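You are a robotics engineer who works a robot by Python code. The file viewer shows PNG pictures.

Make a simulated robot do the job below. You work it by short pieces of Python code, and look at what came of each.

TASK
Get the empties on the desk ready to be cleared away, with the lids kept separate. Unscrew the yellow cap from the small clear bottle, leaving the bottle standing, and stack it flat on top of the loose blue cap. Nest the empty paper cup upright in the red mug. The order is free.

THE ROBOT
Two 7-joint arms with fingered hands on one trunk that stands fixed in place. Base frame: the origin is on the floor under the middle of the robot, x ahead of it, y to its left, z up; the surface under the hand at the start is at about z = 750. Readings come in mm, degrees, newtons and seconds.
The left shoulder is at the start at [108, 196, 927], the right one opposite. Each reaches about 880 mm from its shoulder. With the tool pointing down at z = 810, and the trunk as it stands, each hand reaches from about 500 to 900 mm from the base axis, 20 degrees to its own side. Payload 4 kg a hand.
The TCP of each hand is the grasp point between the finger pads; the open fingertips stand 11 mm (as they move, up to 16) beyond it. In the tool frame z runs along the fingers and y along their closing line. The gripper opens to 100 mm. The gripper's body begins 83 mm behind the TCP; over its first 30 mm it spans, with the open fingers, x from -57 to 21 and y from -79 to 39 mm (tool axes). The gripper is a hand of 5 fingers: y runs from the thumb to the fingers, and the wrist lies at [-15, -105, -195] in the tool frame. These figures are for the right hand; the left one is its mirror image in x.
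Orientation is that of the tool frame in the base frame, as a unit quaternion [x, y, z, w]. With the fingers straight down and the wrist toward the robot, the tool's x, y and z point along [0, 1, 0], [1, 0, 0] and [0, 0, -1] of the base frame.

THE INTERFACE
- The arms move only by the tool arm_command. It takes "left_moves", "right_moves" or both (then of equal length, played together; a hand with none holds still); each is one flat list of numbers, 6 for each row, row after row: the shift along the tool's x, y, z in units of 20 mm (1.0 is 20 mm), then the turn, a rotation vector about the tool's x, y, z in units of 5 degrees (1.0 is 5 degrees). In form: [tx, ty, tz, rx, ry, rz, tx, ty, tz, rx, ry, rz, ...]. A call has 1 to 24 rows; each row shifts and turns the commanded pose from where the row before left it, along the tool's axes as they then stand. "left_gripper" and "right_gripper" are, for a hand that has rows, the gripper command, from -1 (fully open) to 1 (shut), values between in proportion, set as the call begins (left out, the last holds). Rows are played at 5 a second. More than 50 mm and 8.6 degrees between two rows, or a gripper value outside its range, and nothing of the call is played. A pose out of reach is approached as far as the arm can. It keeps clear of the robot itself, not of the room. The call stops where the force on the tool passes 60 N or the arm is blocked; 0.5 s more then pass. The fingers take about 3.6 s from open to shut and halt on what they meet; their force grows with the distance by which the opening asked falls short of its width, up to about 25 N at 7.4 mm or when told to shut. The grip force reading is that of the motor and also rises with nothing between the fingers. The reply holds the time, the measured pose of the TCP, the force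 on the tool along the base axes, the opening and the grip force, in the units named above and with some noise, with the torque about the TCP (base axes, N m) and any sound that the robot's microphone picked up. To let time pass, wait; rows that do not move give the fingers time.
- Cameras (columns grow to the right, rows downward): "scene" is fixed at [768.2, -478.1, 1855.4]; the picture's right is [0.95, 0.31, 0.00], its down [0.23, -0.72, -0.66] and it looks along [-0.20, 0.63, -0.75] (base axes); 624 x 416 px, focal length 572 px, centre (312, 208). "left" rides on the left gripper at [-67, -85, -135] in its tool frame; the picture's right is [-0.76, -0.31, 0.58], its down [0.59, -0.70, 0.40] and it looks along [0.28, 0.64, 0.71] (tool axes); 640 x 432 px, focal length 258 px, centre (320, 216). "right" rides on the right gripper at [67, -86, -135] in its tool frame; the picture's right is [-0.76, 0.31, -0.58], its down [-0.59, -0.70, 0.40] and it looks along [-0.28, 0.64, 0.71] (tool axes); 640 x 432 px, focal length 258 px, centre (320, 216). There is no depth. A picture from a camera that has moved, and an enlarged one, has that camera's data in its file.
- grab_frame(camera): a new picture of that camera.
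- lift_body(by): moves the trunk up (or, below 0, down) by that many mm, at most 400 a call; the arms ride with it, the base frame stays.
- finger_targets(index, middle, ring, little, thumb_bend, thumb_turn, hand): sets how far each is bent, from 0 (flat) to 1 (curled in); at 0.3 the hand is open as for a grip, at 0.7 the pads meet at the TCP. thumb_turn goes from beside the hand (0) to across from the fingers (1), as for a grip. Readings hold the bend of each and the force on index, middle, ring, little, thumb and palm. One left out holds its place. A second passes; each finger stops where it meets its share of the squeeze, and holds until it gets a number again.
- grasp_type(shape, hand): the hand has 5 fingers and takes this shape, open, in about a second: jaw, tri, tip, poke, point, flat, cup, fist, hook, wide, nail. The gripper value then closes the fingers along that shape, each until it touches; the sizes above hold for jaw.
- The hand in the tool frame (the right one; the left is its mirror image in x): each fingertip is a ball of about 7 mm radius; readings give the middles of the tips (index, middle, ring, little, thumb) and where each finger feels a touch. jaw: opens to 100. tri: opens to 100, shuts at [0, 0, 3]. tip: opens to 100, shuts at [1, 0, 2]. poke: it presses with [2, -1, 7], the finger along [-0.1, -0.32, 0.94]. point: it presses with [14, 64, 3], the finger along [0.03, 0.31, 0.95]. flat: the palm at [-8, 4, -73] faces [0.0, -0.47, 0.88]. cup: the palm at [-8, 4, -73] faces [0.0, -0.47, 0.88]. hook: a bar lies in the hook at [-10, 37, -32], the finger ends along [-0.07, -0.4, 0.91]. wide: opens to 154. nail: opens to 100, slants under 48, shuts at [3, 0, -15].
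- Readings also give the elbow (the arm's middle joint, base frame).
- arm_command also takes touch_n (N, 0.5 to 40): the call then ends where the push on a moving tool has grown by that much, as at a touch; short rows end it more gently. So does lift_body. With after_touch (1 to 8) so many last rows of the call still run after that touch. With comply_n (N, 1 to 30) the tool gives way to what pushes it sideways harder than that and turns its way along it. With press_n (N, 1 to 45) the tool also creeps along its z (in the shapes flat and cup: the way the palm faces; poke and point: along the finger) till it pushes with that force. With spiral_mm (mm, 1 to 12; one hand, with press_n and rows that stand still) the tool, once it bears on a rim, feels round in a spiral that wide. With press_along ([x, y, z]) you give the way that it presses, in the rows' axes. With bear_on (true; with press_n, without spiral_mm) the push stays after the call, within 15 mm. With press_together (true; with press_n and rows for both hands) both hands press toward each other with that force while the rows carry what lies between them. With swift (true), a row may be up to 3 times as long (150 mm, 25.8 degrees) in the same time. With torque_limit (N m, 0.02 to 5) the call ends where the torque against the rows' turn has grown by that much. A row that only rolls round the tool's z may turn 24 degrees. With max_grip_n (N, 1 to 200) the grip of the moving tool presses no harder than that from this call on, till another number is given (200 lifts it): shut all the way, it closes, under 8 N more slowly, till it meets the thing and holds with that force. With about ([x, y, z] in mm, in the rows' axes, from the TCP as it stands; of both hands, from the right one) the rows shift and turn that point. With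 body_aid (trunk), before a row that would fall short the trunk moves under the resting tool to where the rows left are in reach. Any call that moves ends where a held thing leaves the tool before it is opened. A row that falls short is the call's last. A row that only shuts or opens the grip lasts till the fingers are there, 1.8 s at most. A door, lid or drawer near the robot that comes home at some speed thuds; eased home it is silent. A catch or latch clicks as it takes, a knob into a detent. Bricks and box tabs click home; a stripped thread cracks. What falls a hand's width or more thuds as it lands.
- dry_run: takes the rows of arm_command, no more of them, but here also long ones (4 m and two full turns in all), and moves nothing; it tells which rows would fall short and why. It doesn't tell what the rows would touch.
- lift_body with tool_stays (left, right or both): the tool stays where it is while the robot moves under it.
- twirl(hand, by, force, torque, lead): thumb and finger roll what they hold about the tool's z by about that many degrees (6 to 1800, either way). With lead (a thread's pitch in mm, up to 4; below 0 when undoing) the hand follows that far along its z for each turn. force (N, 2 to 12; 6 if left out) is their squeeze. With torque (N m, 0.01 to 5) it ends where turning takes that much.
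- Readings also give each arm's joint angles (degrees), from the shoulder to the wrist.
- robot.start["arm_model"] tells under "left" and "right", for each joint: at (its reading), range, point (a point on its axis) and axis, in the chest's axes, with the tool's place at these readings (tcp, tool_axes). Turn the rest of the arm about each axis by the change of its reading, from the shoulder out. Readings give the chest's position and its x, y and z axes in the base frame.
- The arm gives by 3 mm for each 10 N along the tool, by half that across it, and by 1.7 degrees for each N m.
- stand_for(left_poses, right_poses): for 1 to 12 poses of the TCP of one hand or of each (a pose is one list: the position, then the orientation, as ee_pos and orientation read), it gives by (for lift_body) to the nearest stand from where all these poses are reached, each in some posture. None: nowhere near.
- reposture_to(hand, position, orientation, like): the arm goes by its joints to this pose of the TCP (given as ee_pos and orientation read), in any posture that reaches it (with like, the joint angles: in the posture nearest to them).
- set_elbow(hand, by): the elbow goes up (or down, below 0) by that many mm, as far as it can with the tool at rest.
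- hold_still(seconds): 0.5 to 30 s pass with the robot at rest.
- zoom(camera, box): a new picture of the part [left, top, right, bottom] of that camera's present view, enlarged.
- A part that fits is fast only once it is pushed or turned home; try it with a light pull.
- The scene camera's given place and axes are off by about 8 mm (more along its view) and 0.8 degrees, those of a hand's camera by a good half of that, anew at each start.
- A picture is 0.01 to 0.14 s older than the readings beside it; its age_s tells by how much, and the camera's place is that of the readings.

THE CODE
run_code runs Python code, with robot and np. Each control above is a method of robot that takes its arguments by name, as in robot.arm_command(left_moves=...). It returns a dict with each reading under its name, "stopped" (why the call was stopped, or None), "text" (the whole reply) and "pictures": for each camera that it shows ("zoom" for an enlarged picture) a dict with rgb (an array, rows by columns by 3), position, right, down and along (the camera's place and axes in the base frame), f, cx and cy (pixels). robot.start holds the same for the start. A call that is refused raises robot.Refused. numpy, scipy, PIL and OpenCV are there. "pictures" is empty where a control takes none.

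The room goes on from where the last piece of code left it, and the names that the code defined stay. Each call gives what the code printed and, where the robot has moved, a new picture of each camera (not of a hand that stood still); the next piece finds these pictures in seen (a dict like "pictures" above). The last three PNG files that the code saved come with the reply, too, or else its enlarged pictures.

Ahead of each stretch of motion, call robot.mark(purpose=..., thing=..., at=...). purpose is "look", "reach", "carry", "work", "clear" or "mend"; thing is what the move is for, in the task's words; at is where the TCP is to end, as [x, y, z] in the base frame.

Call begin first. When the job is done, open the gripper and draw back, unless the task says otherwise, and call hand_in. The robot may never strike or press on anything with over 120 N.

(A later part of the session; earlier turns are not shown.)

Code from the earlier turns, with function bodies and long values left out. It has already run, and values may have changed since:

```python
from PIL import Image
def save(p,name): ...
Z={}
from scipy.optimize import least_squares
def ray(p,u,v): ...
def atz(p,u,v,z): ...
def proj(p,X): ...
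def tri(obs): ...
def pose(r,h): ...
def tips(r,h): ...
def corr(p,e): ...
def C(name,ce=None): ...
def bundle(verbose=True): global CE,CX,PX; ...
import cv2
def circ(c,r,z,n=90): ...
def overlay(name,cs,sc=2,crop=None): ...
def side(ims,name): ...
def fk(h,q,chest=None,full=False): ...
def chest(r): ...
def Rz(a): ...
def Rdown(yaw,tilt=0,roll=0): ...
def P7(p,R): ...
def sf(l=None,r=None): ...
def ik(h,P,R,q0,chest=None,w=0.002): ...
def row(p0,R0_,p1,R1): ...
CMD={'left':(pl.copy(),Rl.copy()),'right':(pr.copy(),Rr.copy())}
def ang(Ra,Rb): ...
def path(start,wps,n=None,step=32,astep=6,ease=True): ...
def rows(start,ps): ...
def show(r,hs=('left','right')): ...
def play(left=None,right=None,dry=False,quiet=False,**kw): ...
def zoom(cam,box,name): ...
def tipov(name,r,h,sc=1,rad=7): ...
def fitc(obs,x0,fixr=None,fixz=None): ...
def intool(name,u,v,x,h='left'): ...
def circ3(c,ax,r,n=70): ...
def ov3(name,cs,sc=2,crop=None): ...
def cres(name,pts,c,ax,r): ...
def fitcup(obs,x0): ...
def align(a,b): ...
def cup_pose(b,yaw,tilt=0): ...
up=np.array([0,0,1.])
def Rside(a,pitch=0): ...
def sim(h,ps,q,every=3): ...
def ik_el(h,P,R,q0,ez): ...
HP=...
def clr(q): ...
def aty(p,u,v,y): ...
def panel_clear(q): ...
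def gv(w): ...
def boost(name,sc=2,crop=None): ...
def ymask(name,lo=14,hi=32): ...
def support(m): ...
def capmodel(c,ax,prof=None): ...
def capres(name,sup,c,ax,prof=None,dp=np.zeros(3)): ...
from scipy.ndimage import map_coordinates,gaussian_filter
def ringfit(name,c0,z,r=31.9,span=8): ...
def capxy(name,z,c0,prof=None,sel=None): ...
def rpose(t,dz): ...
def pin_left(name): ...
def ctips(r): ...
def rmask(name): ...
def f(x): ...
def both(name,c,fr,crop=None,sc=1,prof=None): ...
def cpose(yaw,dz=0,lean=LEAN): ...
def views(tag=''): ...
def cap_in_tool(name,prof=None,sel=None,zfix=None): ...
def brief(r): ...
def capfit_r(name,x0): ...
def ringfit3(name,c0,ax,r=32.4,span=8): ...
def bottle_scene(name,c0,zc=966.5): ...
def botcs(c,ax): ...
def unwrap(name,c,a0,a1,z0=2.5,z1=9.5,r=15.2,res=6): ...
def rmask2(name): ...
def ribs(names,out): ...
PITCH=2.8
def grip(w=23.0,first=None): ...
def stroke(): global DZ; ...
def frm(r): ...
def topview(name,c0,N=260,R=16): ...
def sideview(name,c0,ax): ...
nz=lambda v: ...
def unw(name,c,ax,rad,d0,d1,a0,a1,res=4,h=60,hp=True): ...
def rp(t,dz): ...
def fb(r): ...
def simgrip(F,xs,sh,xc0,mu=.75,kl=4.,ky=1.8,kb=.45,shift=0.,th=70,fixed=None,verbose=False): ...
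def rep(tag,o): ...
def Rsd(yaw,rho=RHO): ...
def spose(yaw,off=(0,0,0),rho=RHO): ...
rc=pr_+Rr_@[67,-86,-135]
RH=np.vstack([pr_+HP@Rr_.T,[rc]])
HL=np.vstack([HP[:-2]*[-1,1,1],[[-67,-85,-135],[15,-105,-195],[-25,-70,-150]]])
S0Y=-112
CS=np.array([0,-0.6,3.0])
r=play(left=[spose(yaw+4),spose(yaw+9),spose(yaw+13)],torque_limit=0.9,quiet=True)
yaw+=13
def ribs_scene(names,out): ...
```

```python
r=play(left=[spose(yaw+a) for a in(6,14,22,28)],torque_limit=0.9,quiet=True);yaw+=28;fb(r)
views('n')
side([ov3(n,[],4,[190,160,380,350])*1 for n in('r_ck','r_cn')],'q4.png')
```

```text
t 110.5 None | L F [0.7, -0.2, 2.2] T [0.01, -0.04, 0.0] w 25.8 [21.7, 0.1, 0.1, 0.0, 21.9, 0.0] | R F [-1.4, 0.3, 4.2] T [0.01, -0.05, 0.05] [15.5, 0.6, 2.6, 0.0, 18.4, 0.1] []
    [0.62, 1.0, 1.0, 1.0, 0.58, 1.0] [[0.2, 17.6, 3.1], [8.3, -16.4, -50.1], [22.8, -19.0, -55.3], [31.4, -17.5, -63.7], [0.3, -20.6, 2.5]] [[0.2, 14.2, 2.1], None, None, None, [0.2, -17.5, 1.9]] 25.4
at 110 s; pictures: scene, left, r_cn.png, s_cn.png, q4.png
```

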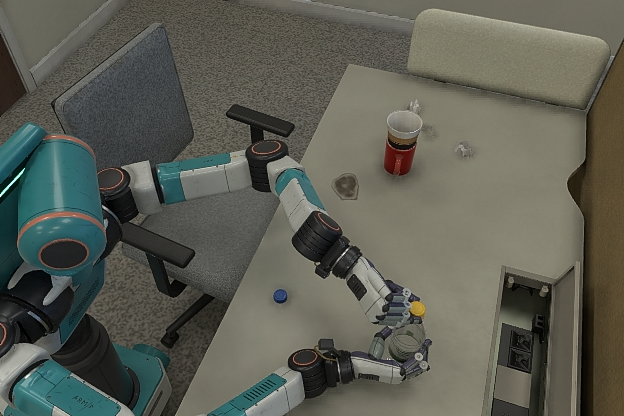

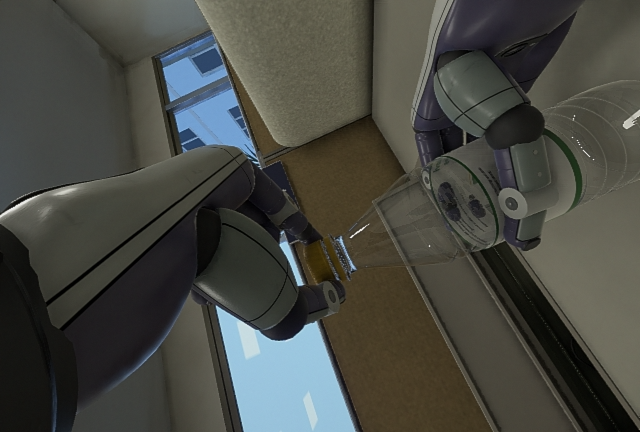

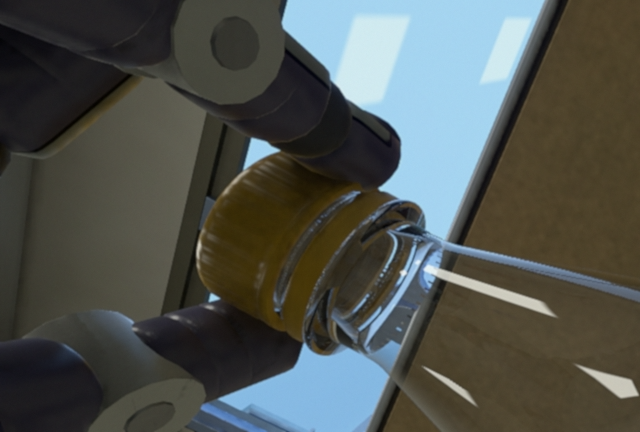

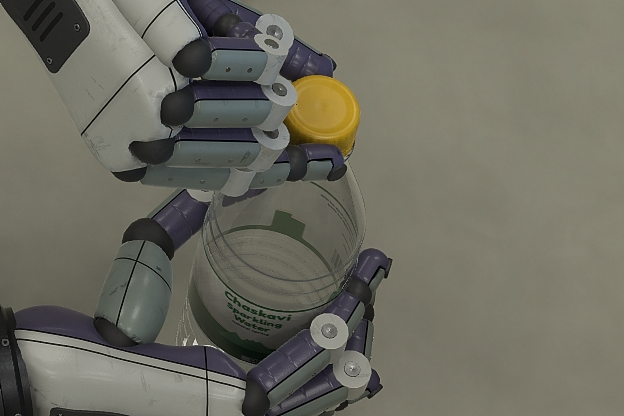

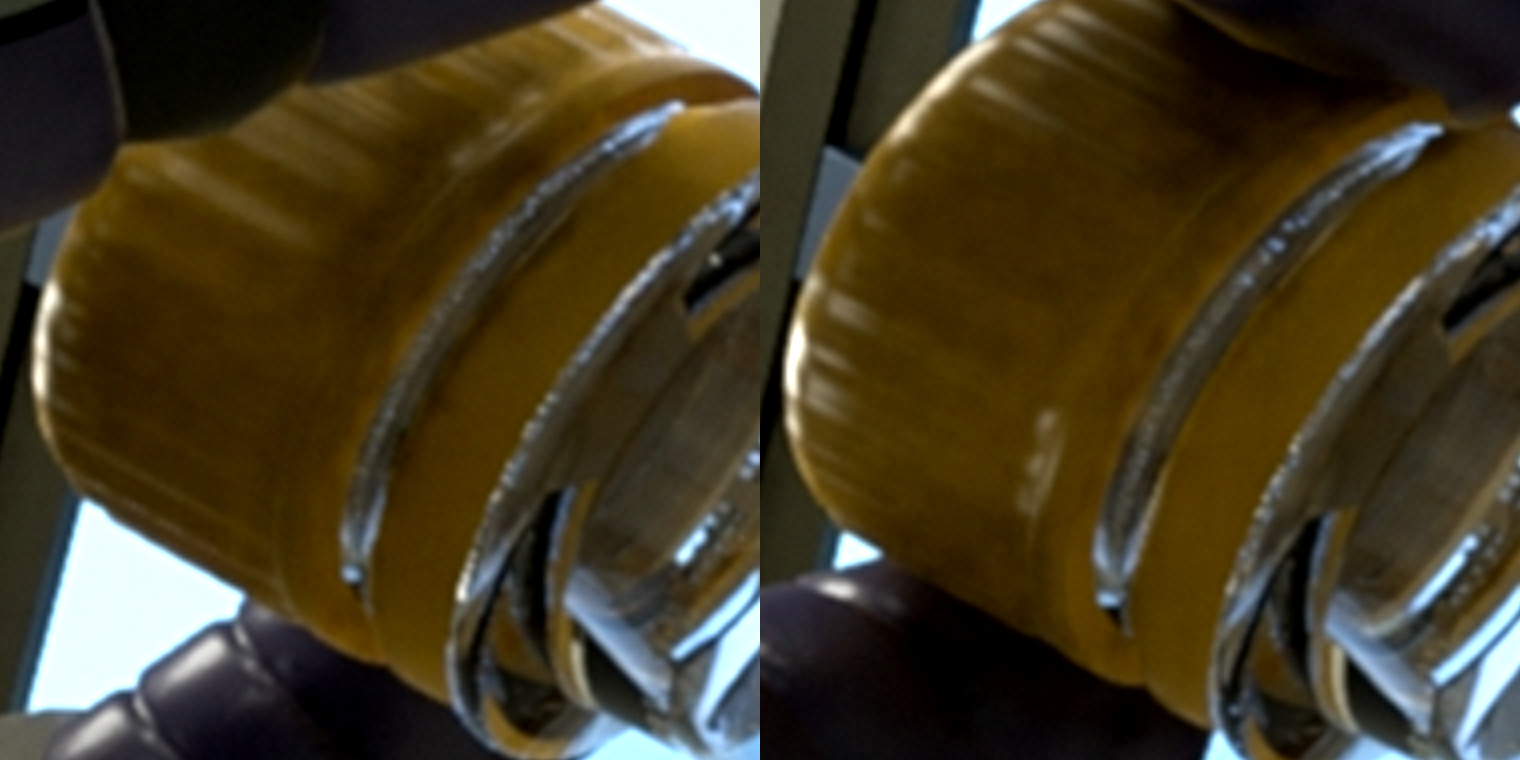

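```python
show(r,['left'])
blue=PX['blue'].copy()
def bpose(yaw,dz=0,rho=45,xy=None):
    R=Rsd(yaw,rho);b=blue if xy is None else np.array([xy[0],xy[1],blue[2]]);return b+[0,0,6.5+dz]-R@CS,R
seq=[spose(-58)]+[spose(-58-58*t,rho=70-25*t) for t in np.linspace(0,1,8)[1:]]+[spose(y,(0,0,3),45) for y in np.linspace(-116,-3,15)[1:]]
q=sim('left',seq,r['left_joint angles'],3)
play(left=seq,dry=True)
car=path(spose(-3,(0,0,4),45),[spose(-6,(0,0,26),45),(np.array([660,170,975]),Rsd(-55,45)),bpose(-110,100),bpose(-120,25)],n=24)
q=sim('left',car+[bpose(-120)],q,3)
print([round(np.linalg.norm((p+HL@R.T)[:,None]-RH[None],axis=2).min()) for p,R in seq+car])
```

```text
t 110.5 stopped None chest [90.5, -0.5, 930.9]
left pos [791.  100.2 959.2] err [-1.83 -0.01 -2.73] aerr [-0.18  0.01 -0.3 ] F [0.7, -0.2, 2.2] T [0.01, -0.04, 0.0] w 25.8 gf 25.4 [21.7, 0.1, 0.1, 0.0, 21.9, 0.0]
   q [108.6, 36.9, -72.2, 93.6, 43.0, -49.9, -29.1] elbow [399.6, 381.3, 939.2] bend [0.62, 1.0, 1.0, 1.0, 0.58, 1.0]
   tips [[0.2, 17.6, 3.1], [8.3, -16.4, -50.1], [22.8, -19.0, -55.3], [31.4, -17.5, -63.7], [0.3, -20.6, 2.5]]
  >> left joints allow a turn about the tool's z of [180.0, -100.0]
0 [793. 100. 962.] [111.  31. -76.  92.  32. -63. -15.] 0.0 elbow [417. 349. 955.] wrist [ 586.   95. 1043.]
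3 [793. 101. 962.] [106.  35. -61.  84.  70. -53. -56.] 0.0 elbow [406. 372. 933.] wrist [ 621.  185. 1075.]
6 [793. 102. 963.] [108.  26. -51.  55. 100. -74. -97.] 0.0 elbow [428. 324. 949.] wrist [ 695.  243. 1103.]
9 [793. 101. 966.] [109.  26. -53.  58.  95. -72. -85.] 0.0 elbow [428. 325. 956.] wrist [ 686.  227. 1115.]
12 [793. 101. 966.] [110.  29. -61.  73.  73. -65. -49.] 0.0 elbow [422. 337. 958.] wrist [ 644.  171. 1115.]
15 [794. 100. 966.] [114.  24. -67.  75.  53. -73. -18.] 0.0 elbow [431. 310. 976.] wrist [ 629.  103. 1114.]
18 [795. 100. 966.] [118.  14. -74.  65.  41. -86.   2.] 0.0 elbow [442. 252. 998.] wrist [ 643.   34. 1114.]
21 [796. 100. 966.] [121.  -2. -78.  39.  35. -94.  12.] 0.0 elbow [ 440.  157. 1016.] wrist [ 684.  -22. 1114.]
every row is in reach
left fingertips at the last pose, as now bent (base frame): [[813.0, 101.0, 962.0], [778.0, 72.0, 1005.0], [775.0, 79.0, 1019.0], [777.0, 80.0, 1031.0], [774.0, 103.0, 962.0]]
0 [796. 100. 982.] [123.  -2. -77.  38.  36. -93.  10.] 0.0 elbow [ 437.  157. 1024.] wrist [ 681.  -19. 1130.]
3 [778. 112. 988.] [121.  13. -74.  64.  40. -93.   6.] 0.0 elbow [ 439.  244. 1014.] wrist [ 637.   27. 1136.]
6 [727. 146. 983.] [117.  30. -69.  90.  48. -90.  -0.] 0.0 elbow [414. 344. 990.] wrist [ 567.  104. 1132.]
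9 [669. 169. 976.] [113.  44. -63. 107.  59. -84. -10.] 0.0 elbow [371. 417. 968.] wrist [ 504.  174. 1125.]
12 [614. 170. 963.] [109.  55. -57. 118.  73. -75. -21.] 0.0 elbow [328. 462. 949.] wrist [ 457.  221. 1112.]
15 [551. 170. 937.] [102.  66. -52. 127.  89. -65. -36.] 0.0 elbow [270. 501. 931.] wrist [ 414.  263. 1085.]
18 [505. 170. 898.] [ 93.  76. -50. 131. 107. -56. -61.] 0.0 elbow [215. 524. 920.] wrist [ 401.  298. 1046.]
21 [497. 170. 837.] [ 83.  79. -52. 128. 120. -53. -88.] 0.0 elbow [200. 528. 906.] wrist [428. 320. 985.]
24 [498. 170. 772.] [  75.   79.  -56.  126.  121.  -50. -102.] 0.0 elbow [196. 528. 892.] wrist [440. 325. 920.]
[58, 59, 59, 59, 60, 61, 62, 64, 65, 65, 64, 64, 65, 64, 62, 62, 64, 66, 70, 74, 71, 70, 85, 93, 94, 91, 87, 85, 84, 84, 88, 86, 89, 83, 83, 93, 100, 106, 112, 121, 133, 143, 151, 159, 155, 155]
at 110 s; pictures: scene
```

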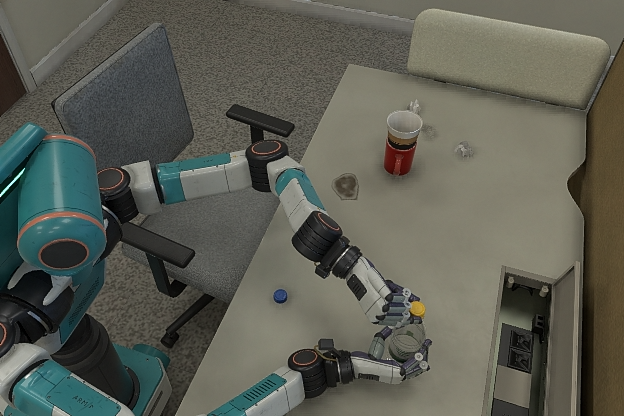

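```python
YA,YB=-114,-5
ys=yaw+(YB-yaw)*np.cumsum([.5]+[1]*9+[.5])/10
ps=[spose(y,(0,0,np.interp(y,[yaw,-50,YB],[0,1.2,1.8])),np.interp(y,[yaw,-32],[70,45])) for y in ys]
print([round(np.linalg.norm((p+HL@R.T)[-3]-rc)) for p,R in ps],max(ang(a[1],b[1]) for a,b in zip([CMD['left']]+ps,ps)))
robot.mark(purpose='work',thing='yellow cap',at=[float(x) for x in ps[-1][0]])
r=play(left=ps,max_grip_n=10,torque_limit=0.4,quiet=True);fb(r);print(np.array(r['left_ee_pos'])-CMD['left'][0]);TURN=107
views('o')
```

```text
[119, 109, 102, 100, 102, 107, 110, 112, 116, 124, 128] 7.838342276015693
t 113.0 None | L F [1.3, 0.9, -2.0] T [0.02, 0.01, -0.02] w 31.3 [7.9, 0.0, 0.1, 0.0, 7.4, 0.0] | R F [-1.6, -1.1, 3.4] T [0.0, -0.02, 0.03] [15.1, 1.4, 1.9, 0.0, 18.2, 0.1] []
    [0.6, 1.0, 1.0, 1.0, 0.58, 1.0] [[0.6, 19.0, 3.5], [7.7, -16.2, -48.9], [22.8, -19.0, -55.3], [31.4, -17.5, -63.7], [-1.1, -22.3, 2.4]] [[-0.5, 15.1, 2.2], None, None, None, [-0.3, -16.4, 3.1]] 9.9
[-2.11 -0.63 -1.62]
at 113 s; pictures: scene, left, l_co.png, r_co.png, s_co.png
```

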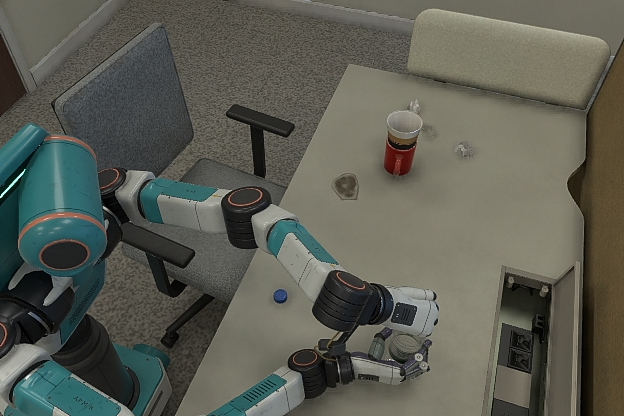

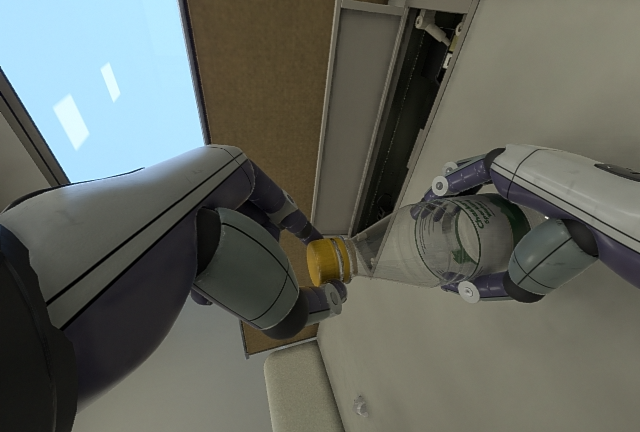

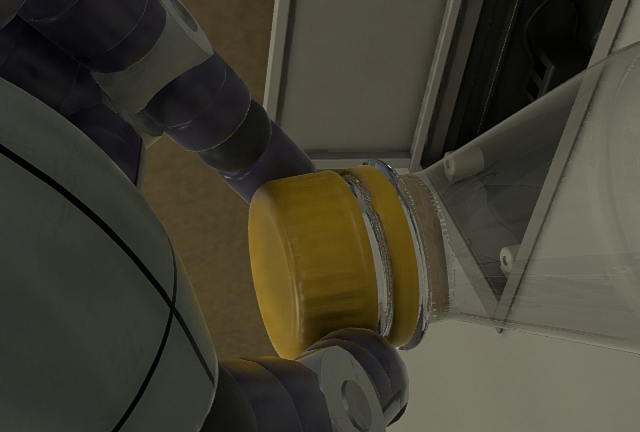

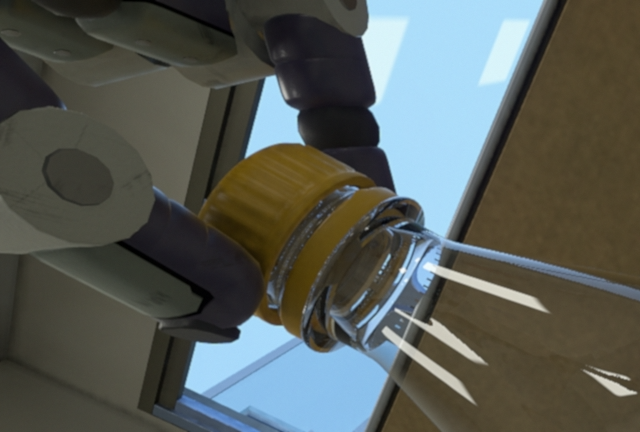

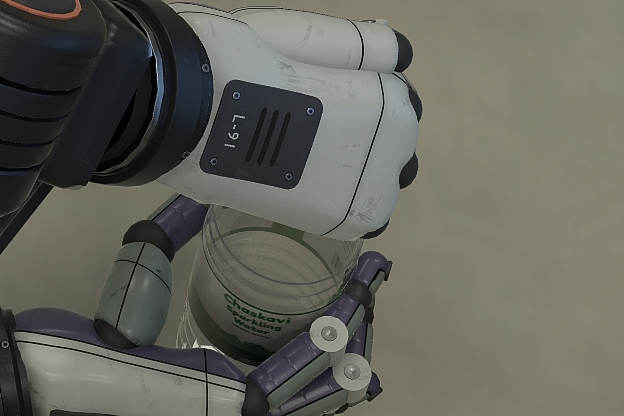

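```python
def zoff(y): return np.interp(y,[YA,-70,YB],[0,0.7,0.6])
def cycle(tag):
    global TURN,r
    h=TURN*PITCH/360
    w=np.cumsum([.5]+[1]*12+[.5])/13
    ps=[spose(YB,(0,0,h+zoff(YB)),45)]*3+[spose(y,(0,0,h+zoff(y)),45) for y in YB+(YA-YB)*w]
    r=play(left=ps,left_gripper=gv(42),quiet=True);brief(r)
    if r['stopped']: return
    views(tag+'0')
    r=play(left=[CMD['left']],left_gripper=1,max_grip_n=10,quiet=True);fb(r)
    if r['left_finger forces'][4]<4:
        r=play(left=[CMD['left']]*2,quiet=True);fb(r)
    if r['stopped'] or r['left_finger forces'][4]<4: return
    r=play(left=[spose(y,(0,0,h+zoff(y)+(y-YA)*(PITCH+1.5)/360),45) for y in YA+(YB-YA)*w],torque_limit=0.4,quiet=True);fb(r);TURN+=YB-YA
    views(tag+'1');print('turned',TURN)
cycle('p')
```

```text
t 117.7 None | L F [0.5, -1.0, 0.1] T [0.0, 0.0, -0.01] w 43.4 [0.0, 0.0, 0.1, 0.0, 0.0, 0.1] | R F [-0.5, -0.6, 3.4] T [-0.02, -0.01, 0.01] [15.4, 0.9, 2.2, 0.0, 18.5, 0.0] []
t 120.0 None | L F [-0.1, 0.7, 0.1] T [0.02, 0.01, 0.0] w 30.6 [7.4, 0.0, 0.1, 0.0, 8.4, 0.0] | R F [-2.0, -0.6, 4.1] T [-0.01, 0.03, 0.02] [15.0, 0.8, 2.0, 0.0, 18.4, 0.0] []
    [0.58, 0.97, 0.98, 1.0, 0.59, 1.0] [[-0.7, 21.1, 3.3], [7.2, -15.4, -41.0], [23.6, -19.1, -47.7], [31.6, -17.7, -57.7], [-0.6, -19.4, 2.0]] [[-0.1, 16.9, 4.2], None, None, None, [0.2, -15.2, 3.0]] 4.2
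t 123.3 None | L F [0.0, 0.3, -0.8] T [0.03, 0.02, -0.06] w 25.5 [8.0, 0.1, 0.0, 0.0, 8.7, 0.0] | R F [0.2, -0.4, 4.0] T [-0.01, 0.09, 0.08] [16.4, 0.7, 2.0, 0.0, 18.2, 0.0] []
    [0.57, 1.0, 1.0, 1.0, 0.61, 1.0] [[-0.5, 20.6, 4.2], [7.7, -14.7, -49.4], [23.1, -19.0, -55.1], [31.9, -17.2, -62.0], [0.6, -18.5, 3.0]] [[-0.6, 17.1, 1.4], None, None, None, [1.0, -13.7, 2.9]] 9.4
turned 216
at 123 s; pictures: scene, left, l_cp1.png, r_cp1.png, s_cp1.png
```

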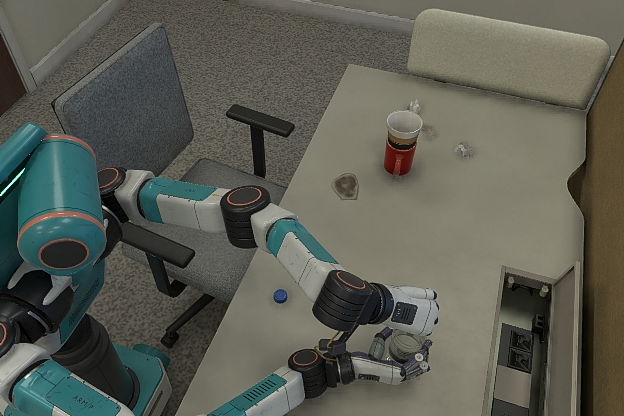

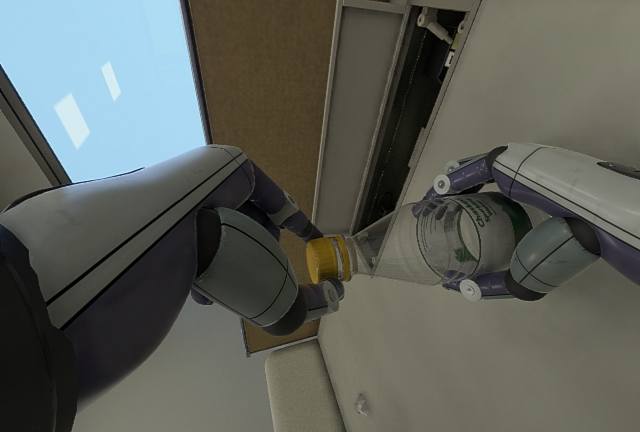

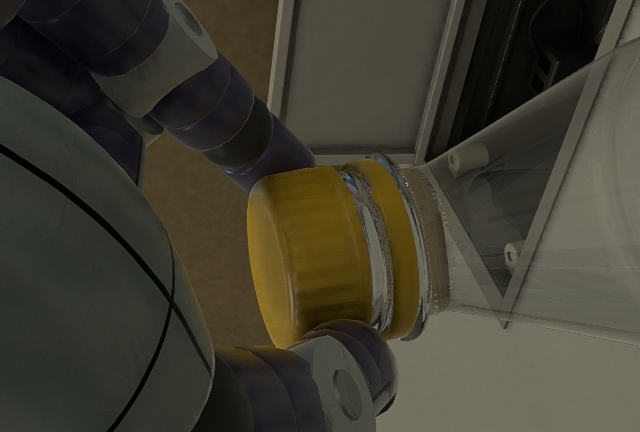

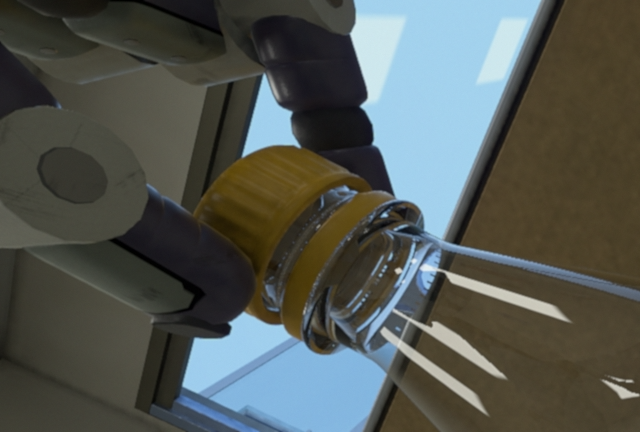

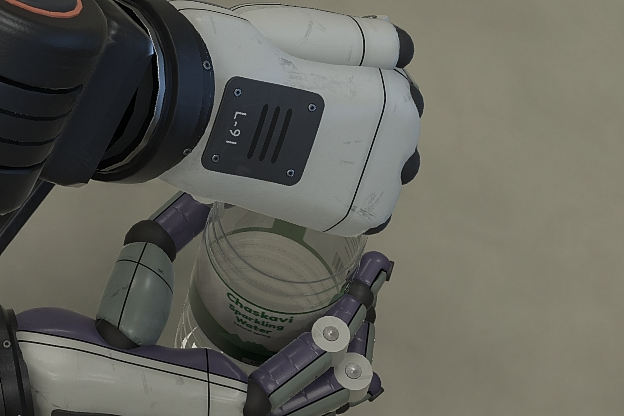

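```python
EXTRA=0.45
def cycle(tag,pull=1.6):
    global TURN,r,EXTRA
    h=TURN*PITCH/360
    w=np.cumsum([.5]+[1]*12+[.5])/13
    ps=[spose(YB,(0,0,h+zoff(YB)),45)]*3+[spose(y,(0,0,h+zoff(y)),45) for y in YB+(YA-YB)*w]
    r=play(left=ps,left_gripper=gv(39),quiet=True);brief(r)
    if r['stopped']: return
    views(tag+'0')
    r=play(left=[CMD['left']],left_gripper=1,max_grip_n=10,quiet=True);fb(r)
    if r['stopped'] or r['left_finger forces'][4]<4: return
    ps=[spose(YA+(YB-YA)*t,(0,0,h+zoff(YA+(YB-YA)*t)+t*(YB-YA)*PITCH/360+.4*t+pull*max(0,(t-.7)/.3)),45) for t in w]
    r=play(left=ps+[ps[-1]]*2,torque_limit=0.4,quiet=True);fb(r);TURN+=YB-YA
    views(tag+'1');print('turned',TURN,'mean F',r.get('left_mean force'),r.get('right_mean force'))
CS=np.array([0,0.6,3.0])
cycle('q')
```

```text
t 127.1 None | L F [0.2, -0.1, -0.6] T [0.01, -0.05, 0.02] w 32.7 [0.0, 0.1, 0.0, 0.1, 0.0, 0.0] | R F [0.1, 0.1, 4.5] T [-0.01, 0.03, -0.01] [15.4, 0.6, 2.3, 0.0, 18.7, 0.0] []
t 129.1 None | L F [-0.5, -0.8, 1.1] T [0.01, 0.0, 0.04] w 27.5 [5.6, 0.1, 0.0, 0.0, 5.2, 0.0] | R F [0.9, -0.8, 4.1] T [0.0, 0.01, 0.02] [15.8, 0.7, 2.5, 0.0, 18.4, 0.0] []
    [0.59, 0.96, 0.97, 1.0, 0.58, 1.0] [[0.0, 17.7, 4.2], [7.6, -14.7, -40.5], [23.1, -18.7, -46.9], [30.7, -17.9, -56.5], [-1.1, -23.5, 3.3]] [[-0.2, 13.6, 3.8], None, None, None, [1.1, -17.4, 3.1]] 4.6
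t 132.5 None | L F [1.2, 0.8, -0.6] T [0.01, -0.01, 0.0] w 26.5 [10.8, 0.0, 0.1, 0.1, 9.5, 0.1] | R F [-2.6, -0.4, 3.5] T [-0.02, -0.06, 0.01] [15.0, 0.8, 1.9, 0.0, 19.1, 0.0] []
    [0.6, 1.0, 1.0, 1.0, 0.58, 1.0] [[0.0, 17.7, 4.2], [8.2, -14.5, -48.8], [22.8, -19.0, -54.6], [32.0, -16.3, -62.6], [-0.1, -22.6, 2.8]] [[-0.6, 13.0, 2.2], None, None, None, [0.6, -16.9, 2.9]] 10.4
turned 325 mean F [1.12, -0.05, -0.21] [-2.15, -0.33, 4.06]
at 133 s; pictures: scene, l_cq1.png, r_cq1.png, s_cq1.png
```

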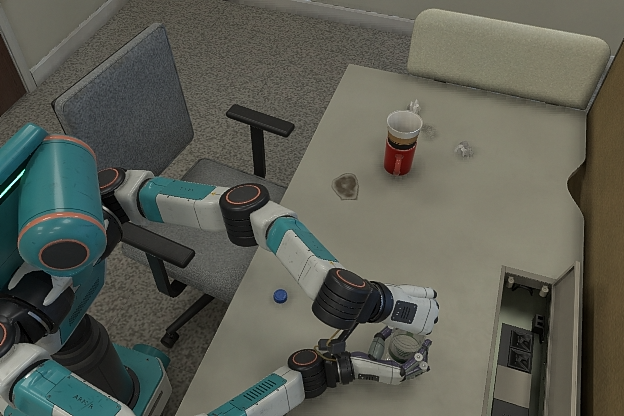

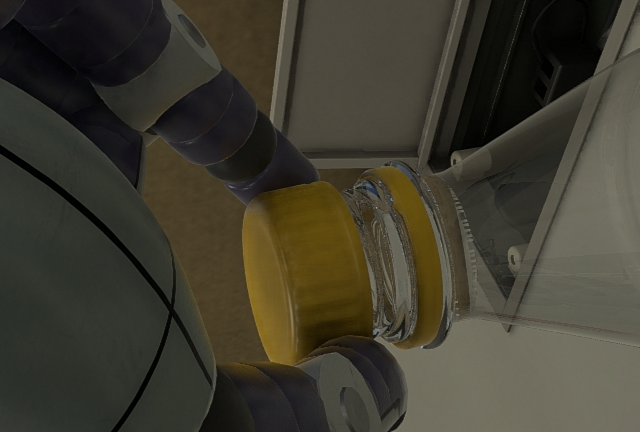

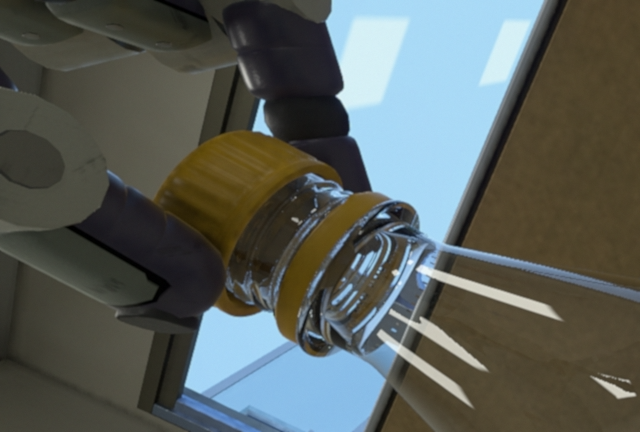

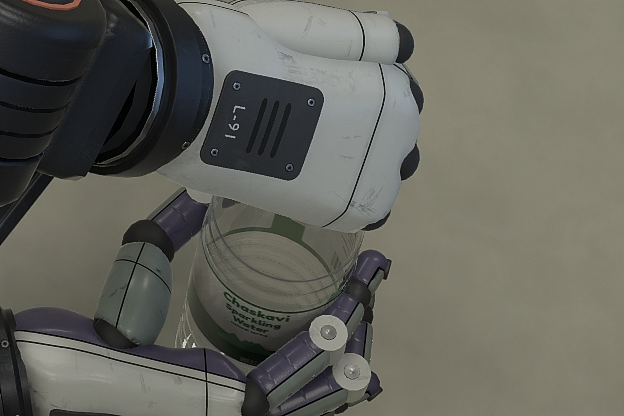

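```python
p0,R0c=CMD['left']
robot.mark(purpose='carry',thing='yellow cap',at=[float(x) for x in bpose(-110)[0]])
r=play(left=path(CMD['left'],[(p0+[0.8,0,3],R0c),(p0+[0.8,0,16],R0c)],n=5),touch_n=4,quiet=True);fb(r)
zoom('left',[265,195,405,315],'l_r');zoom('right',[10,60,240,235],'r_r')
```

```text
t 134.0 None | L F [-1.0, -0.5, 0.5] T [0.0, 0.02, 0.02] w 26.4 [10.3, 0.0, 0.1, 0.1, 10.1, 0.0] | R F [1.1, -0.3, 3.5] T [0.02, -0.03, 0.01] [16.1, 0.9, 1.7, 0.0, 18.5, 0.0] []
    [0.6, 1.0, 1.0, 1.0, 0.58, 1.0] [[0.0, 17.7, 4.2], [8.2, -14.5, -48.8], [22.8, -19.0, -54.6], [32.0, -16.3, -62.6], [-0.1, -22.6, 2.8]] [[-1.8, 13.1, 2.7], None, None, None, [1.2, -17.3, 3.3]] 9.6
at 134 s; pictures: scene, left, l_r.png, r_r.png
```

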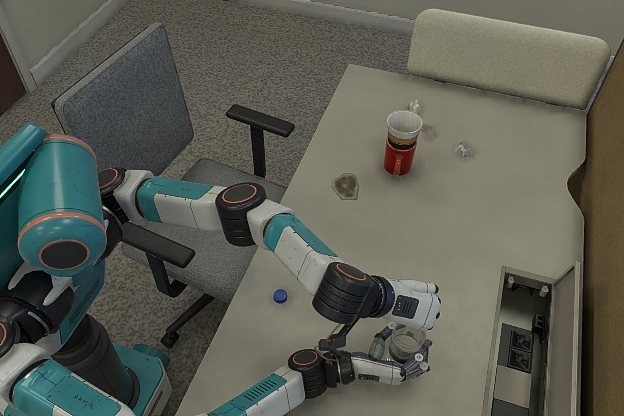

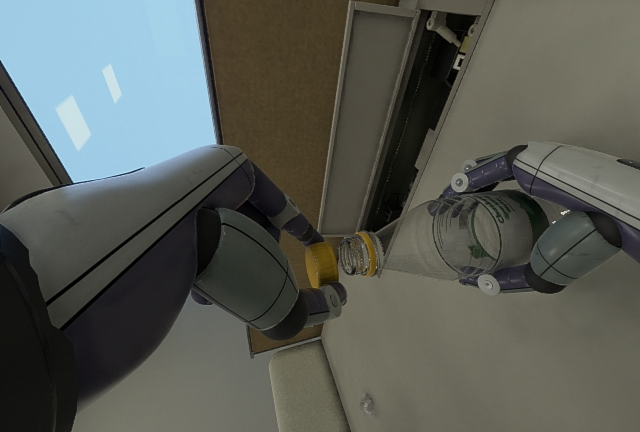

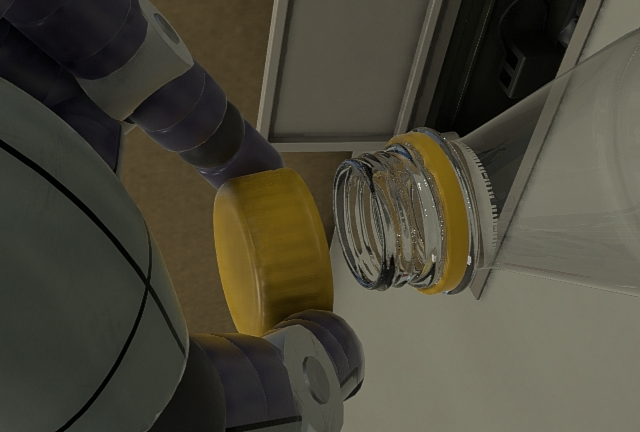

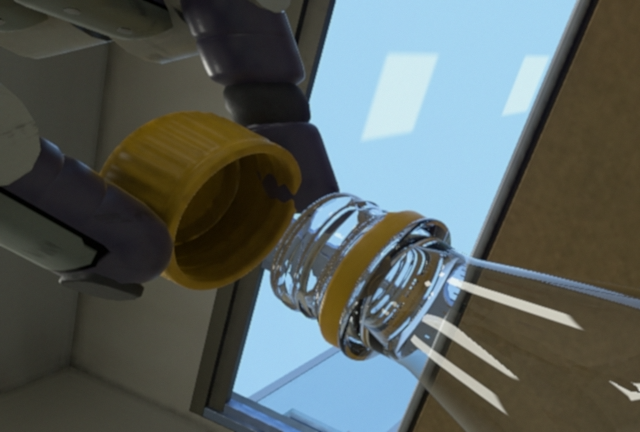

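```python
zoom('left',[278,222,385,300],'l_s');zoom('right',[30,95,137,182],'r_s');pin_left('l_s')
def boost2(name,sc,crop,g=2.4):
    im=cv2.resize(np.asarray(Z[name]['rgb']).astype(np.uint8),None,fx=sc,fy=sc,interpolation=cv2.INTER_CUBIC);im=np.clip(im*g,0,255).astype(np.uint8)
    return im[crop[1]*sc:crop[3]*sc,crop[0]*sc:crop[2]*sc]
side([boost2('l_s',2,[100,50,450,432]),boost2('r_s',2,[100,0,550,432])],'q5.png')
```

```text
at 134 s; pictures: l_s.png, r_s.png, q5.png
```

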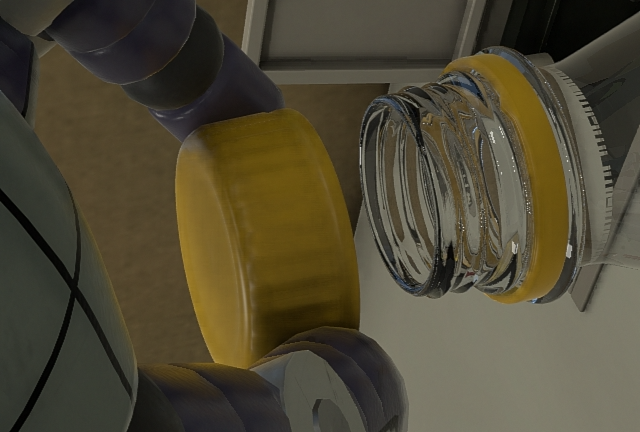

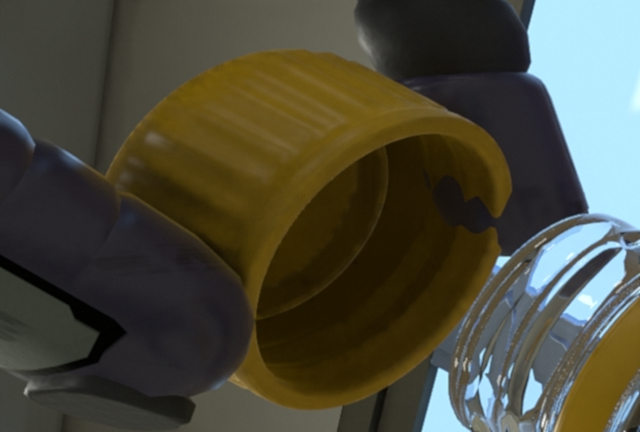

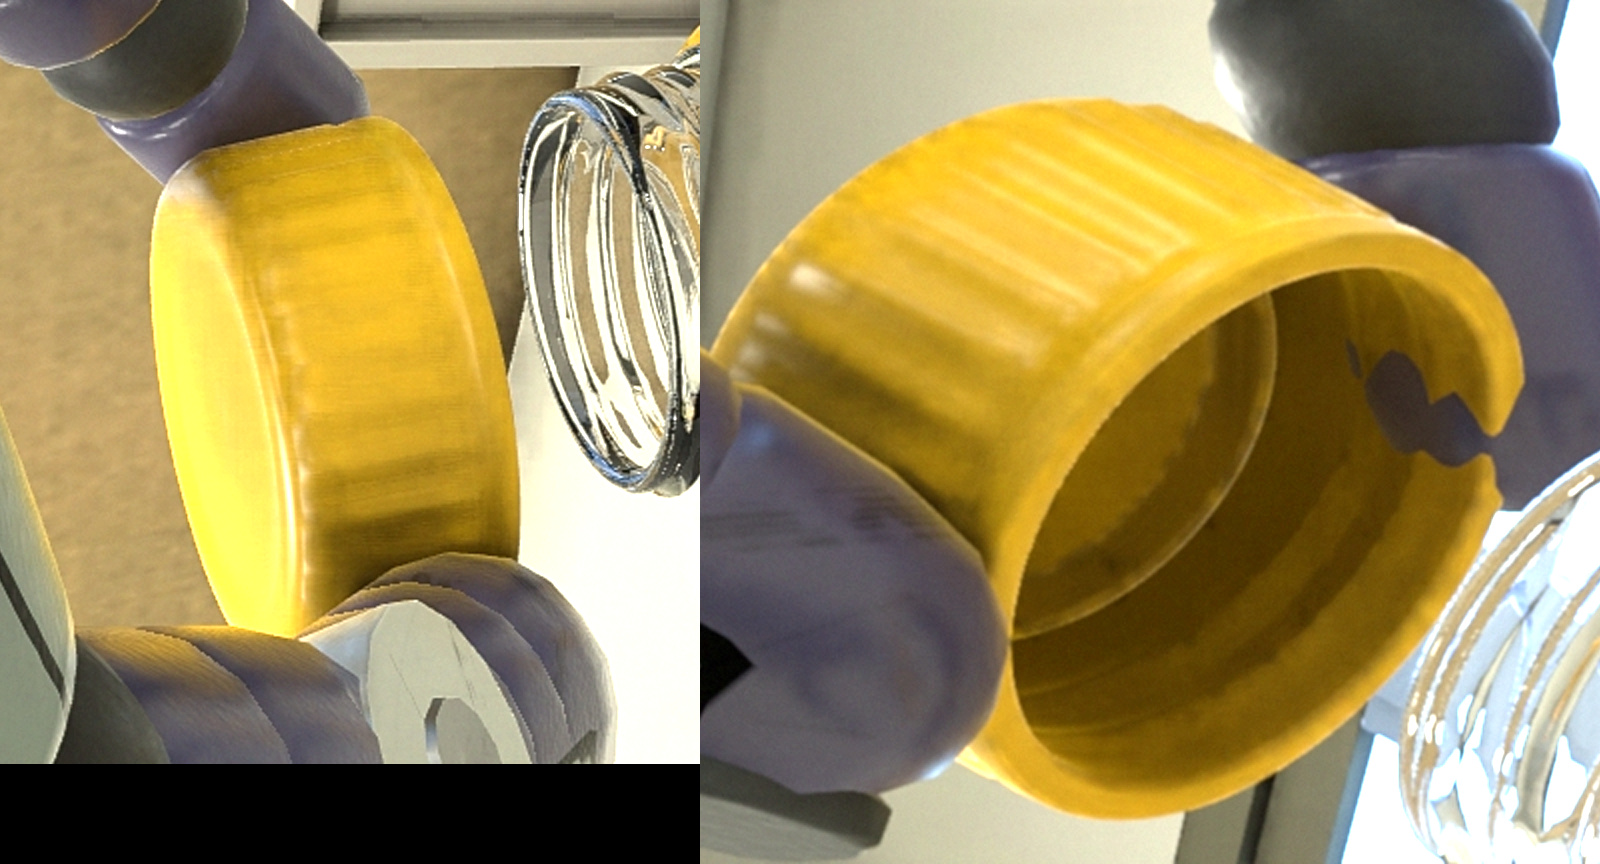

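```python
from scipy.spatial import ConvexHull
CP=[(0,13.3),(0.5,14.4),(1.6,15.05),(10.8,15.15),(11.0,15.45),(12.2,15.45),(12.6,15.0)]
def hullres(name,pts,c,ax,prof=CP,dp=np.zeros(3)):
    p=C(name);uv=proj(p,np.vstack([circ3(c+dp-ax*d,ax,rr,90) for d,rr in prof]));eq=ConvexHull(uv).equations
    return (np.array(pts)@eq[:,:2].T+eq[:,2]).max(1)*((c-p['position'])@p['along'])/p['f']
PL=np.array([(226,622),(200,552),(175,460),(158,360),(149,260),(155,208),(172,174),(205,151),(270,135),(370,116),(400,125),(432,165),(465,240),(495,340),(515,440),(520,510),(517,555)])/2+[100,50]
PR=(np.array([(715,350),(760,262),(840,185),(930,132),(1040,100),(1110,98),(1250,140),(1390,215),(1460,255),(1510,320),(1522,370),(1465,575),(1390,675),(1290,760),(1200,805),(1130,818),(1050,805),(980,775)])-[700,0])/2+[100,0]
def f(x,useR=True):
    ax=nz([x[3],x[4],1]);e=list(hullres('l_s',PL,x[:3],ax)/.12)
    if useR: e+=list(hullres('r_s',PR,x[:3],ax,dp=x[5:8])/.15)
    return e+list(x[5:8]/4)
p,R=CMD['left']
for useR in(False,True):
    s=least_squares(lambda x:f(x,useR),list(p+[0,0,5])+[0,0,0,0,0]);ax=nz([s.x[3],s.x[4],1]);print(s.x,s.cost,np.degrees(ax[:2]))
ctop=s.x[:3];cbot_t=R.T@(ctop-12.6*ax-p);ax_t=R.T@ax;print('bottom in tool',cbot_t,'axis',ax_t)
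for t in(np.array([-0.3,17.9,3.8]),np.array([-0.2,-22.6,2.8])): d=t-cbot_t;print('tip h',d@ax_t,'radial',np.linalg.norm(d-ax_t*(d@ax_t)))
```

```text
[788.75  95.13 992.08   0.01   0.02   0.     0.     0.  ] 4.204469383007906 [0.31 1.23]
[789.72  96.23 991.66  -0.     0.01  -2.57   6.29  -3.38] 10.419570978752796 [-0.02  0.62]
bottom in tool [-6.44 -5.26  0.75] axis [ 0.71 -0.   -0.7 ]
tip h 2.227220482496326 radial 24.048799131266424
tip h 3.0471109760113144 radial 18.29018255142535
at 134 s; pictures: none, as the robot has not moved
```

```python
CB=np.array([-4.4,-2.6,4.8])
def bpose(yaw,h,xy=None,rho=45):
    R=Rsd(yaw,rho);b=blue if xy is None else np.array([xy[0],xy[1],blue[2]]);return b+[0,0,h]-R@CB,R
YP=-112
p0,R0c=CMD['left']
car=path(CMD['left'],[(p0+[-35,22,6],Rsd(-18,45)),(np.array([650,172,965]),Rsd(-55,45)),bpose(-102,75,blue[:2]+[14,2]),bpose(YP,12)],n=24)
print('max step',max(ang(a[1],b[1]) for a,b in zip([CMD['left']]+car,car)),max(np.linalg.norm(a[0]-b[0]) for a,b in zip([CMD['left']]+car,car)))
pr0,Rr0=CMD['right'];zr=Rr0[:,2].copy();zr[2]=0;zr=nz(zr)
ret=[CMD['right']]*12+path(CMD['right'],[(pr0-zr*55+[0,0,4],Rr0),(pr0-zr*95+[-12,6,25],Rz(-4)@Rr0)],n=12)
q=np.array(r['right_joint angles']);o=[]
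for p_,R_ in ret[11:]: q,_,_=ik('right',p_,R_,q);o.append(round(panel_clear(q)))
print(o,q,fk('right',q,full=True)[2][[3,5]])
print([round(np.linalg.norm((a[0]+HL@a[1].T)[:,None]-(b[0]+HP@b[1].T)[None],axis=2).min()) for a,b in zip(car,ret)])
sim('left',car,r['left_joint angles'],6);play(left=car,right=ret,dry=True);save(Z['s_cq0'],'q6.png')
```

```text
max step 4.871551020029307 24.853776585557558
[48, 47, 44, 42, 40, 39, 38, 38, 40, 42, 45, 47, 49] [ 108.37   30.8  -106.08   98.38  158.44   48.25   31.89] [[ 418.78 -346.68  924.45]
 [ 563.03  -76.05  839.06]]
[92, 94, 96, 95, 92, 91, 88, 88, 86, 83, 84, 83, 85, 95, 109, 118, 124, 130, 136, 143, 150, 153, 156, 156]
0 [790. 103. 986.] [123.   2. -77.  45.  37. -94.  10.] 0.0 elbow [ 439.  179. 1024.] wrist [ 670.  -11. 1134.]
6 [710. 152. 983.] [117.  32. -69.  94.  49. -92.   1.] 0.0 elbow [408. 355. 990.] wrist [ 550.  108. 1132.]
12 [620. 172. 952.] [108.  54. -59. 118.  68. -76. -17.] 0.0 elbow [331. 459. 947.] wrist [ 460.  212. 1100.]
18 [529. 170. 874.] [ 94.  75. -55. 132.  94. -53. -50.] 0.0 elbow [225. 521. 917.] wrist [ 409.  283. 1023.]
23 [498. 167. 782.] [ 80.  81. -60. 131. 113. -44. -88.] 0.0 elbow [189. 531. 902.] wrist [420. 313. 930.]
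every row is in reach
left fingertips at the last pose, as now bent (base frame): [[492.0, 150.0, 778.0], [475.0, 193.0, 821.0], [483.0, 194.0, 836.0], [483.0, 192.0, 848.0], [507.0, 188.0, 778.0]]
right fingertips at the last pose, as now bent (base frame): [[777.0, 27.0, 878.0], [774.0, 29.0, 860.0], [775.0, 29.0, 844.0], [786.0, 2.0, 823.0], [723.0, 57.0, 875.0]]
at 134 s; pictures: scene, q6.png
```

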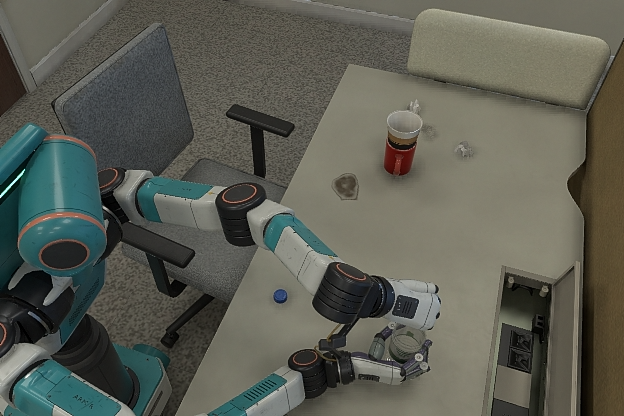

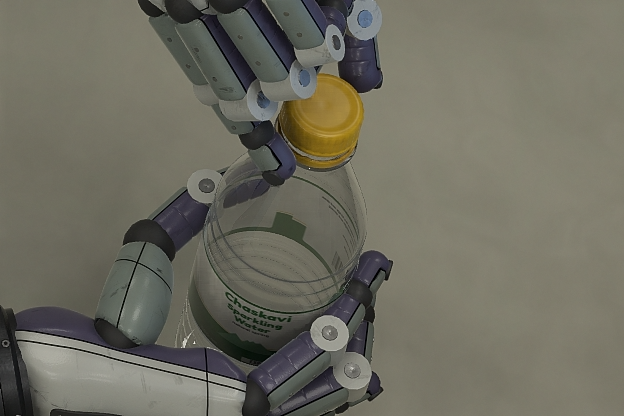

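```python
Z['s_now']=seen['scene'];pc=C('s_now')
for uv in[(55,105),(110,60),(163,24),(190,140),(228,110),(293,128),(190,258),(128,232),(200,160),(285,195),(240,305)]:
    print(uv,[np.round(atz(pc,*uv,z)[:2]) for z in(480,680,850,1000)])
im=cv2.resize(np.asarray(pc['rgb']).astype(np.uint8),None,fx=2,fy=2)
q=np.array(r['left_joint angles'])
for p_,R_ in car:
    q,_,_=ik('left',p_,R_,q);el=fk('left',q,full=True)[2][3];u,v=proj(pc,el);cv2.circle(im,(int(2*u),int(2*v)),int(2*60*571/((el-pc['position'])@pc['along'])),(255,0,0),1)
Image.fromarray(im).save('q7.png')
```

```text
(55, 105) [array([-667.,  849.]), array([-457.,  656.]), array([-279.,  493.]), array([-122.,  349.])]
(110, 60) [array([-628., 1171.]), array([-424.,  932.]), array([-251.,  729.]), array([-98., 549.])]
(163, 24) [array([-554., 1488.]), array([-361., 1203.]), array([-197.,  960.]), array([-52., 746.])]
(190, 140) [array([-101.,  838.]), array([ 26., 647.]), array([134., 485.]), array([230., 342.])]
(228, 110) [array([ -41., 1036.]), array([ 77., 816.]), array([178., 630.]), array([267., 465.])]
(293, 128) [array([ 223., 1020.]), array([303., 802.]), array([371., 618.]), array([431., 455.])]
(190, 258) [array([131., 370.]), array([224., 247.]), array([304., 143.]), array([374.,  50.])]
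(128, 232) [array([-93., 397.]), array([ 33., 271.]), array([140., 163.]), array([235.,  68.])]
(200, 160) [array([-23., 757.]), array([ 93., 578.]), array([191., 426.]), array([278., 292.])]
(285, 195) [array([310., 699.]), array([377., 528.]), array([434., 383.]), array([485., 255.])]
(240, 305) [array([334., 269.]), array([398., 161.]), array([452.,  69.]), array([500., -12.])]
at 134 s; pictures: q7.png
```

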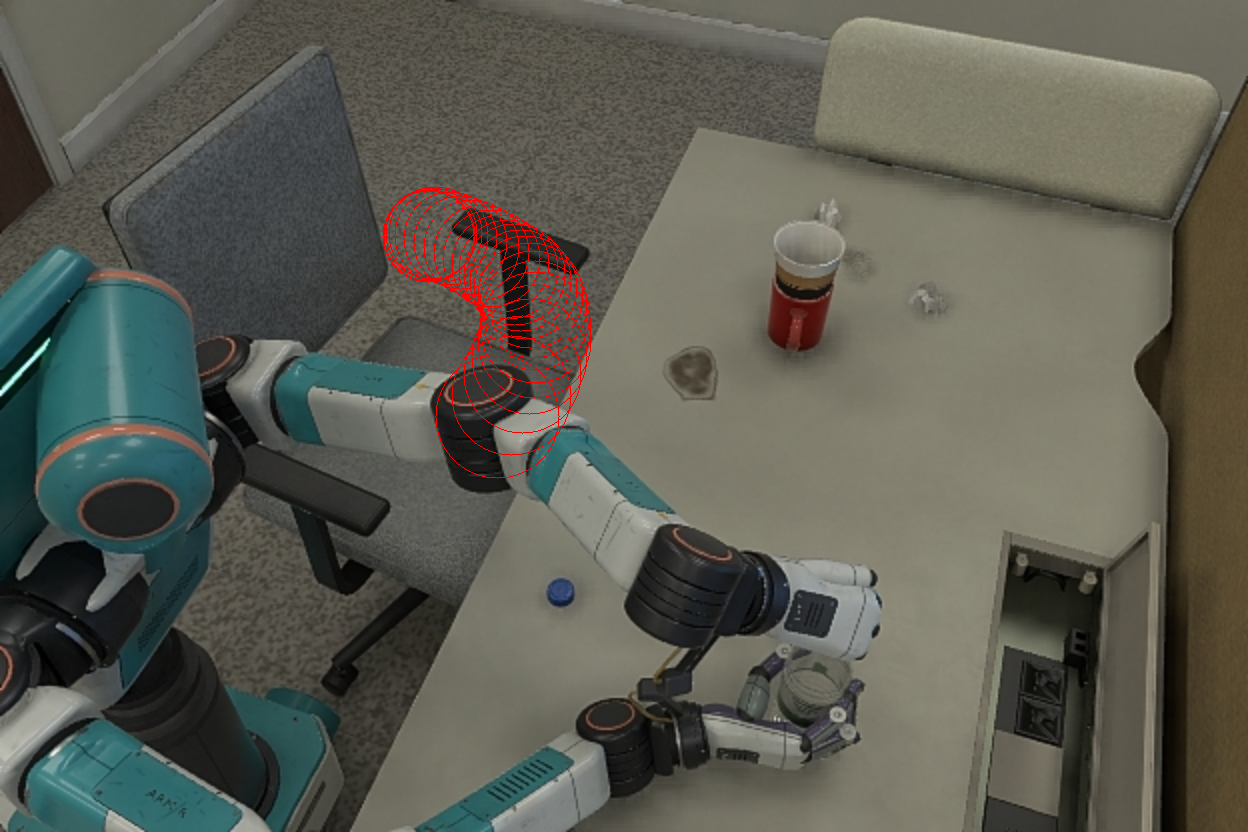

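```python
robot.mark(purpose='carry',thing='yellow cap',at=[float(x) for x in bpose(YP,0)[0]])
r=play(left=car,right=ret,right_gripper=-1);fb(r);print(panel_clear(r['right_joint angles']))
zoom('left',[285,215,405,305],'l_t');pin_left('l_t');zoom('scene',[228,255,332,324],'s_t');zoom('scene',[360,285,470,385],'s_u')
```

```text
t 140.2 stopped None chest [89.8, -0.9, 930.3]
left pos [495.5 169.2 778.1] err [-2.91  1.7  -3.64] aerr [-0.56  0.18 -0.08] F [0.7, -0.5, -0.4] T [0.0, -0.03, 0.01] w 26.4 gf 10.1 [10.2, 0.0, 0.1, 0.0, 10.1, 0.0]
   q [76.3, 80.8, -56.0, 131.0, 113.2, -44.0, -88.7] elbow [186.6, 529.5, 899.5] bend [0.6, 1.0, 1.0, 1.0, 0.58, 1.0]
   tips [[0.0, 17.7, 4.2], [8.2, -14.5, -48.8], [22.8, -19.0, -54.6], [32.0, -16.3, -62.6], [-0.1, -22.6, 2.8]]
right pos [750.9  35.6 870.7] err [ 0.25 -2.12 -2.54] aerr [ 0.12 -0.34 -0.04] F [0.3, 0.1, 0.0] T [0.01, -0.01, -0.01] w 100.0 gf 0.0 [0.0, 0.0, 0.1, 0.0, 0.0, 0.1]
   q [108.0, 31.2, -105.3, 98.4, 157.8, 48.1, 31.7] elbow [417.4, -350.4, 918.4] bend [0.3, 0.3, 0.29, 0.3, 0.28, 0.98]
   tips [[7.4, 54.6, -0.6], [-11.3, 57.2, 4.0], [-26.8, 57.6, 0.2], [-42.9, 53.5, -20.9], [-0.5, -58.3, 2.1]]
  >> left joints allow a turn about the tool's z of [140.0, -30.0]
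  >> right joints allow a turn about the tool's z of [0.0, -360.0]
t 140.2 None | L F [0.7, -0.5, -0.4] T [0.0, -0.03, 0.01] w 26.4 [10.2, 0.0, 0.1, 0.0, 10.1, 0.0] | R F [0.3, 0.1, 0.0] T [0.01, -0.01, -0.01] [0.0, 0.0, 0.1, 0.0, 0.0, 0.1] []
    [0.6, 1.0, 1.0, 1.0, 0.58, 1.0] [[0.0, 17.7, 4.2], [8.2, -14.5, -48.8], [22.8, -19.0, -54.6], [32.0, -16.3, -62.6], [-0.1, -22.6, 2.8]] [[-0.6, 12.8, 2.7], None, None, None, [2.0, -17.9, 3.2]] 10.1
48.34387672933269
at 140 s; pictures: scene, right, left, l_t.png, s_t.png, s_u.png
```

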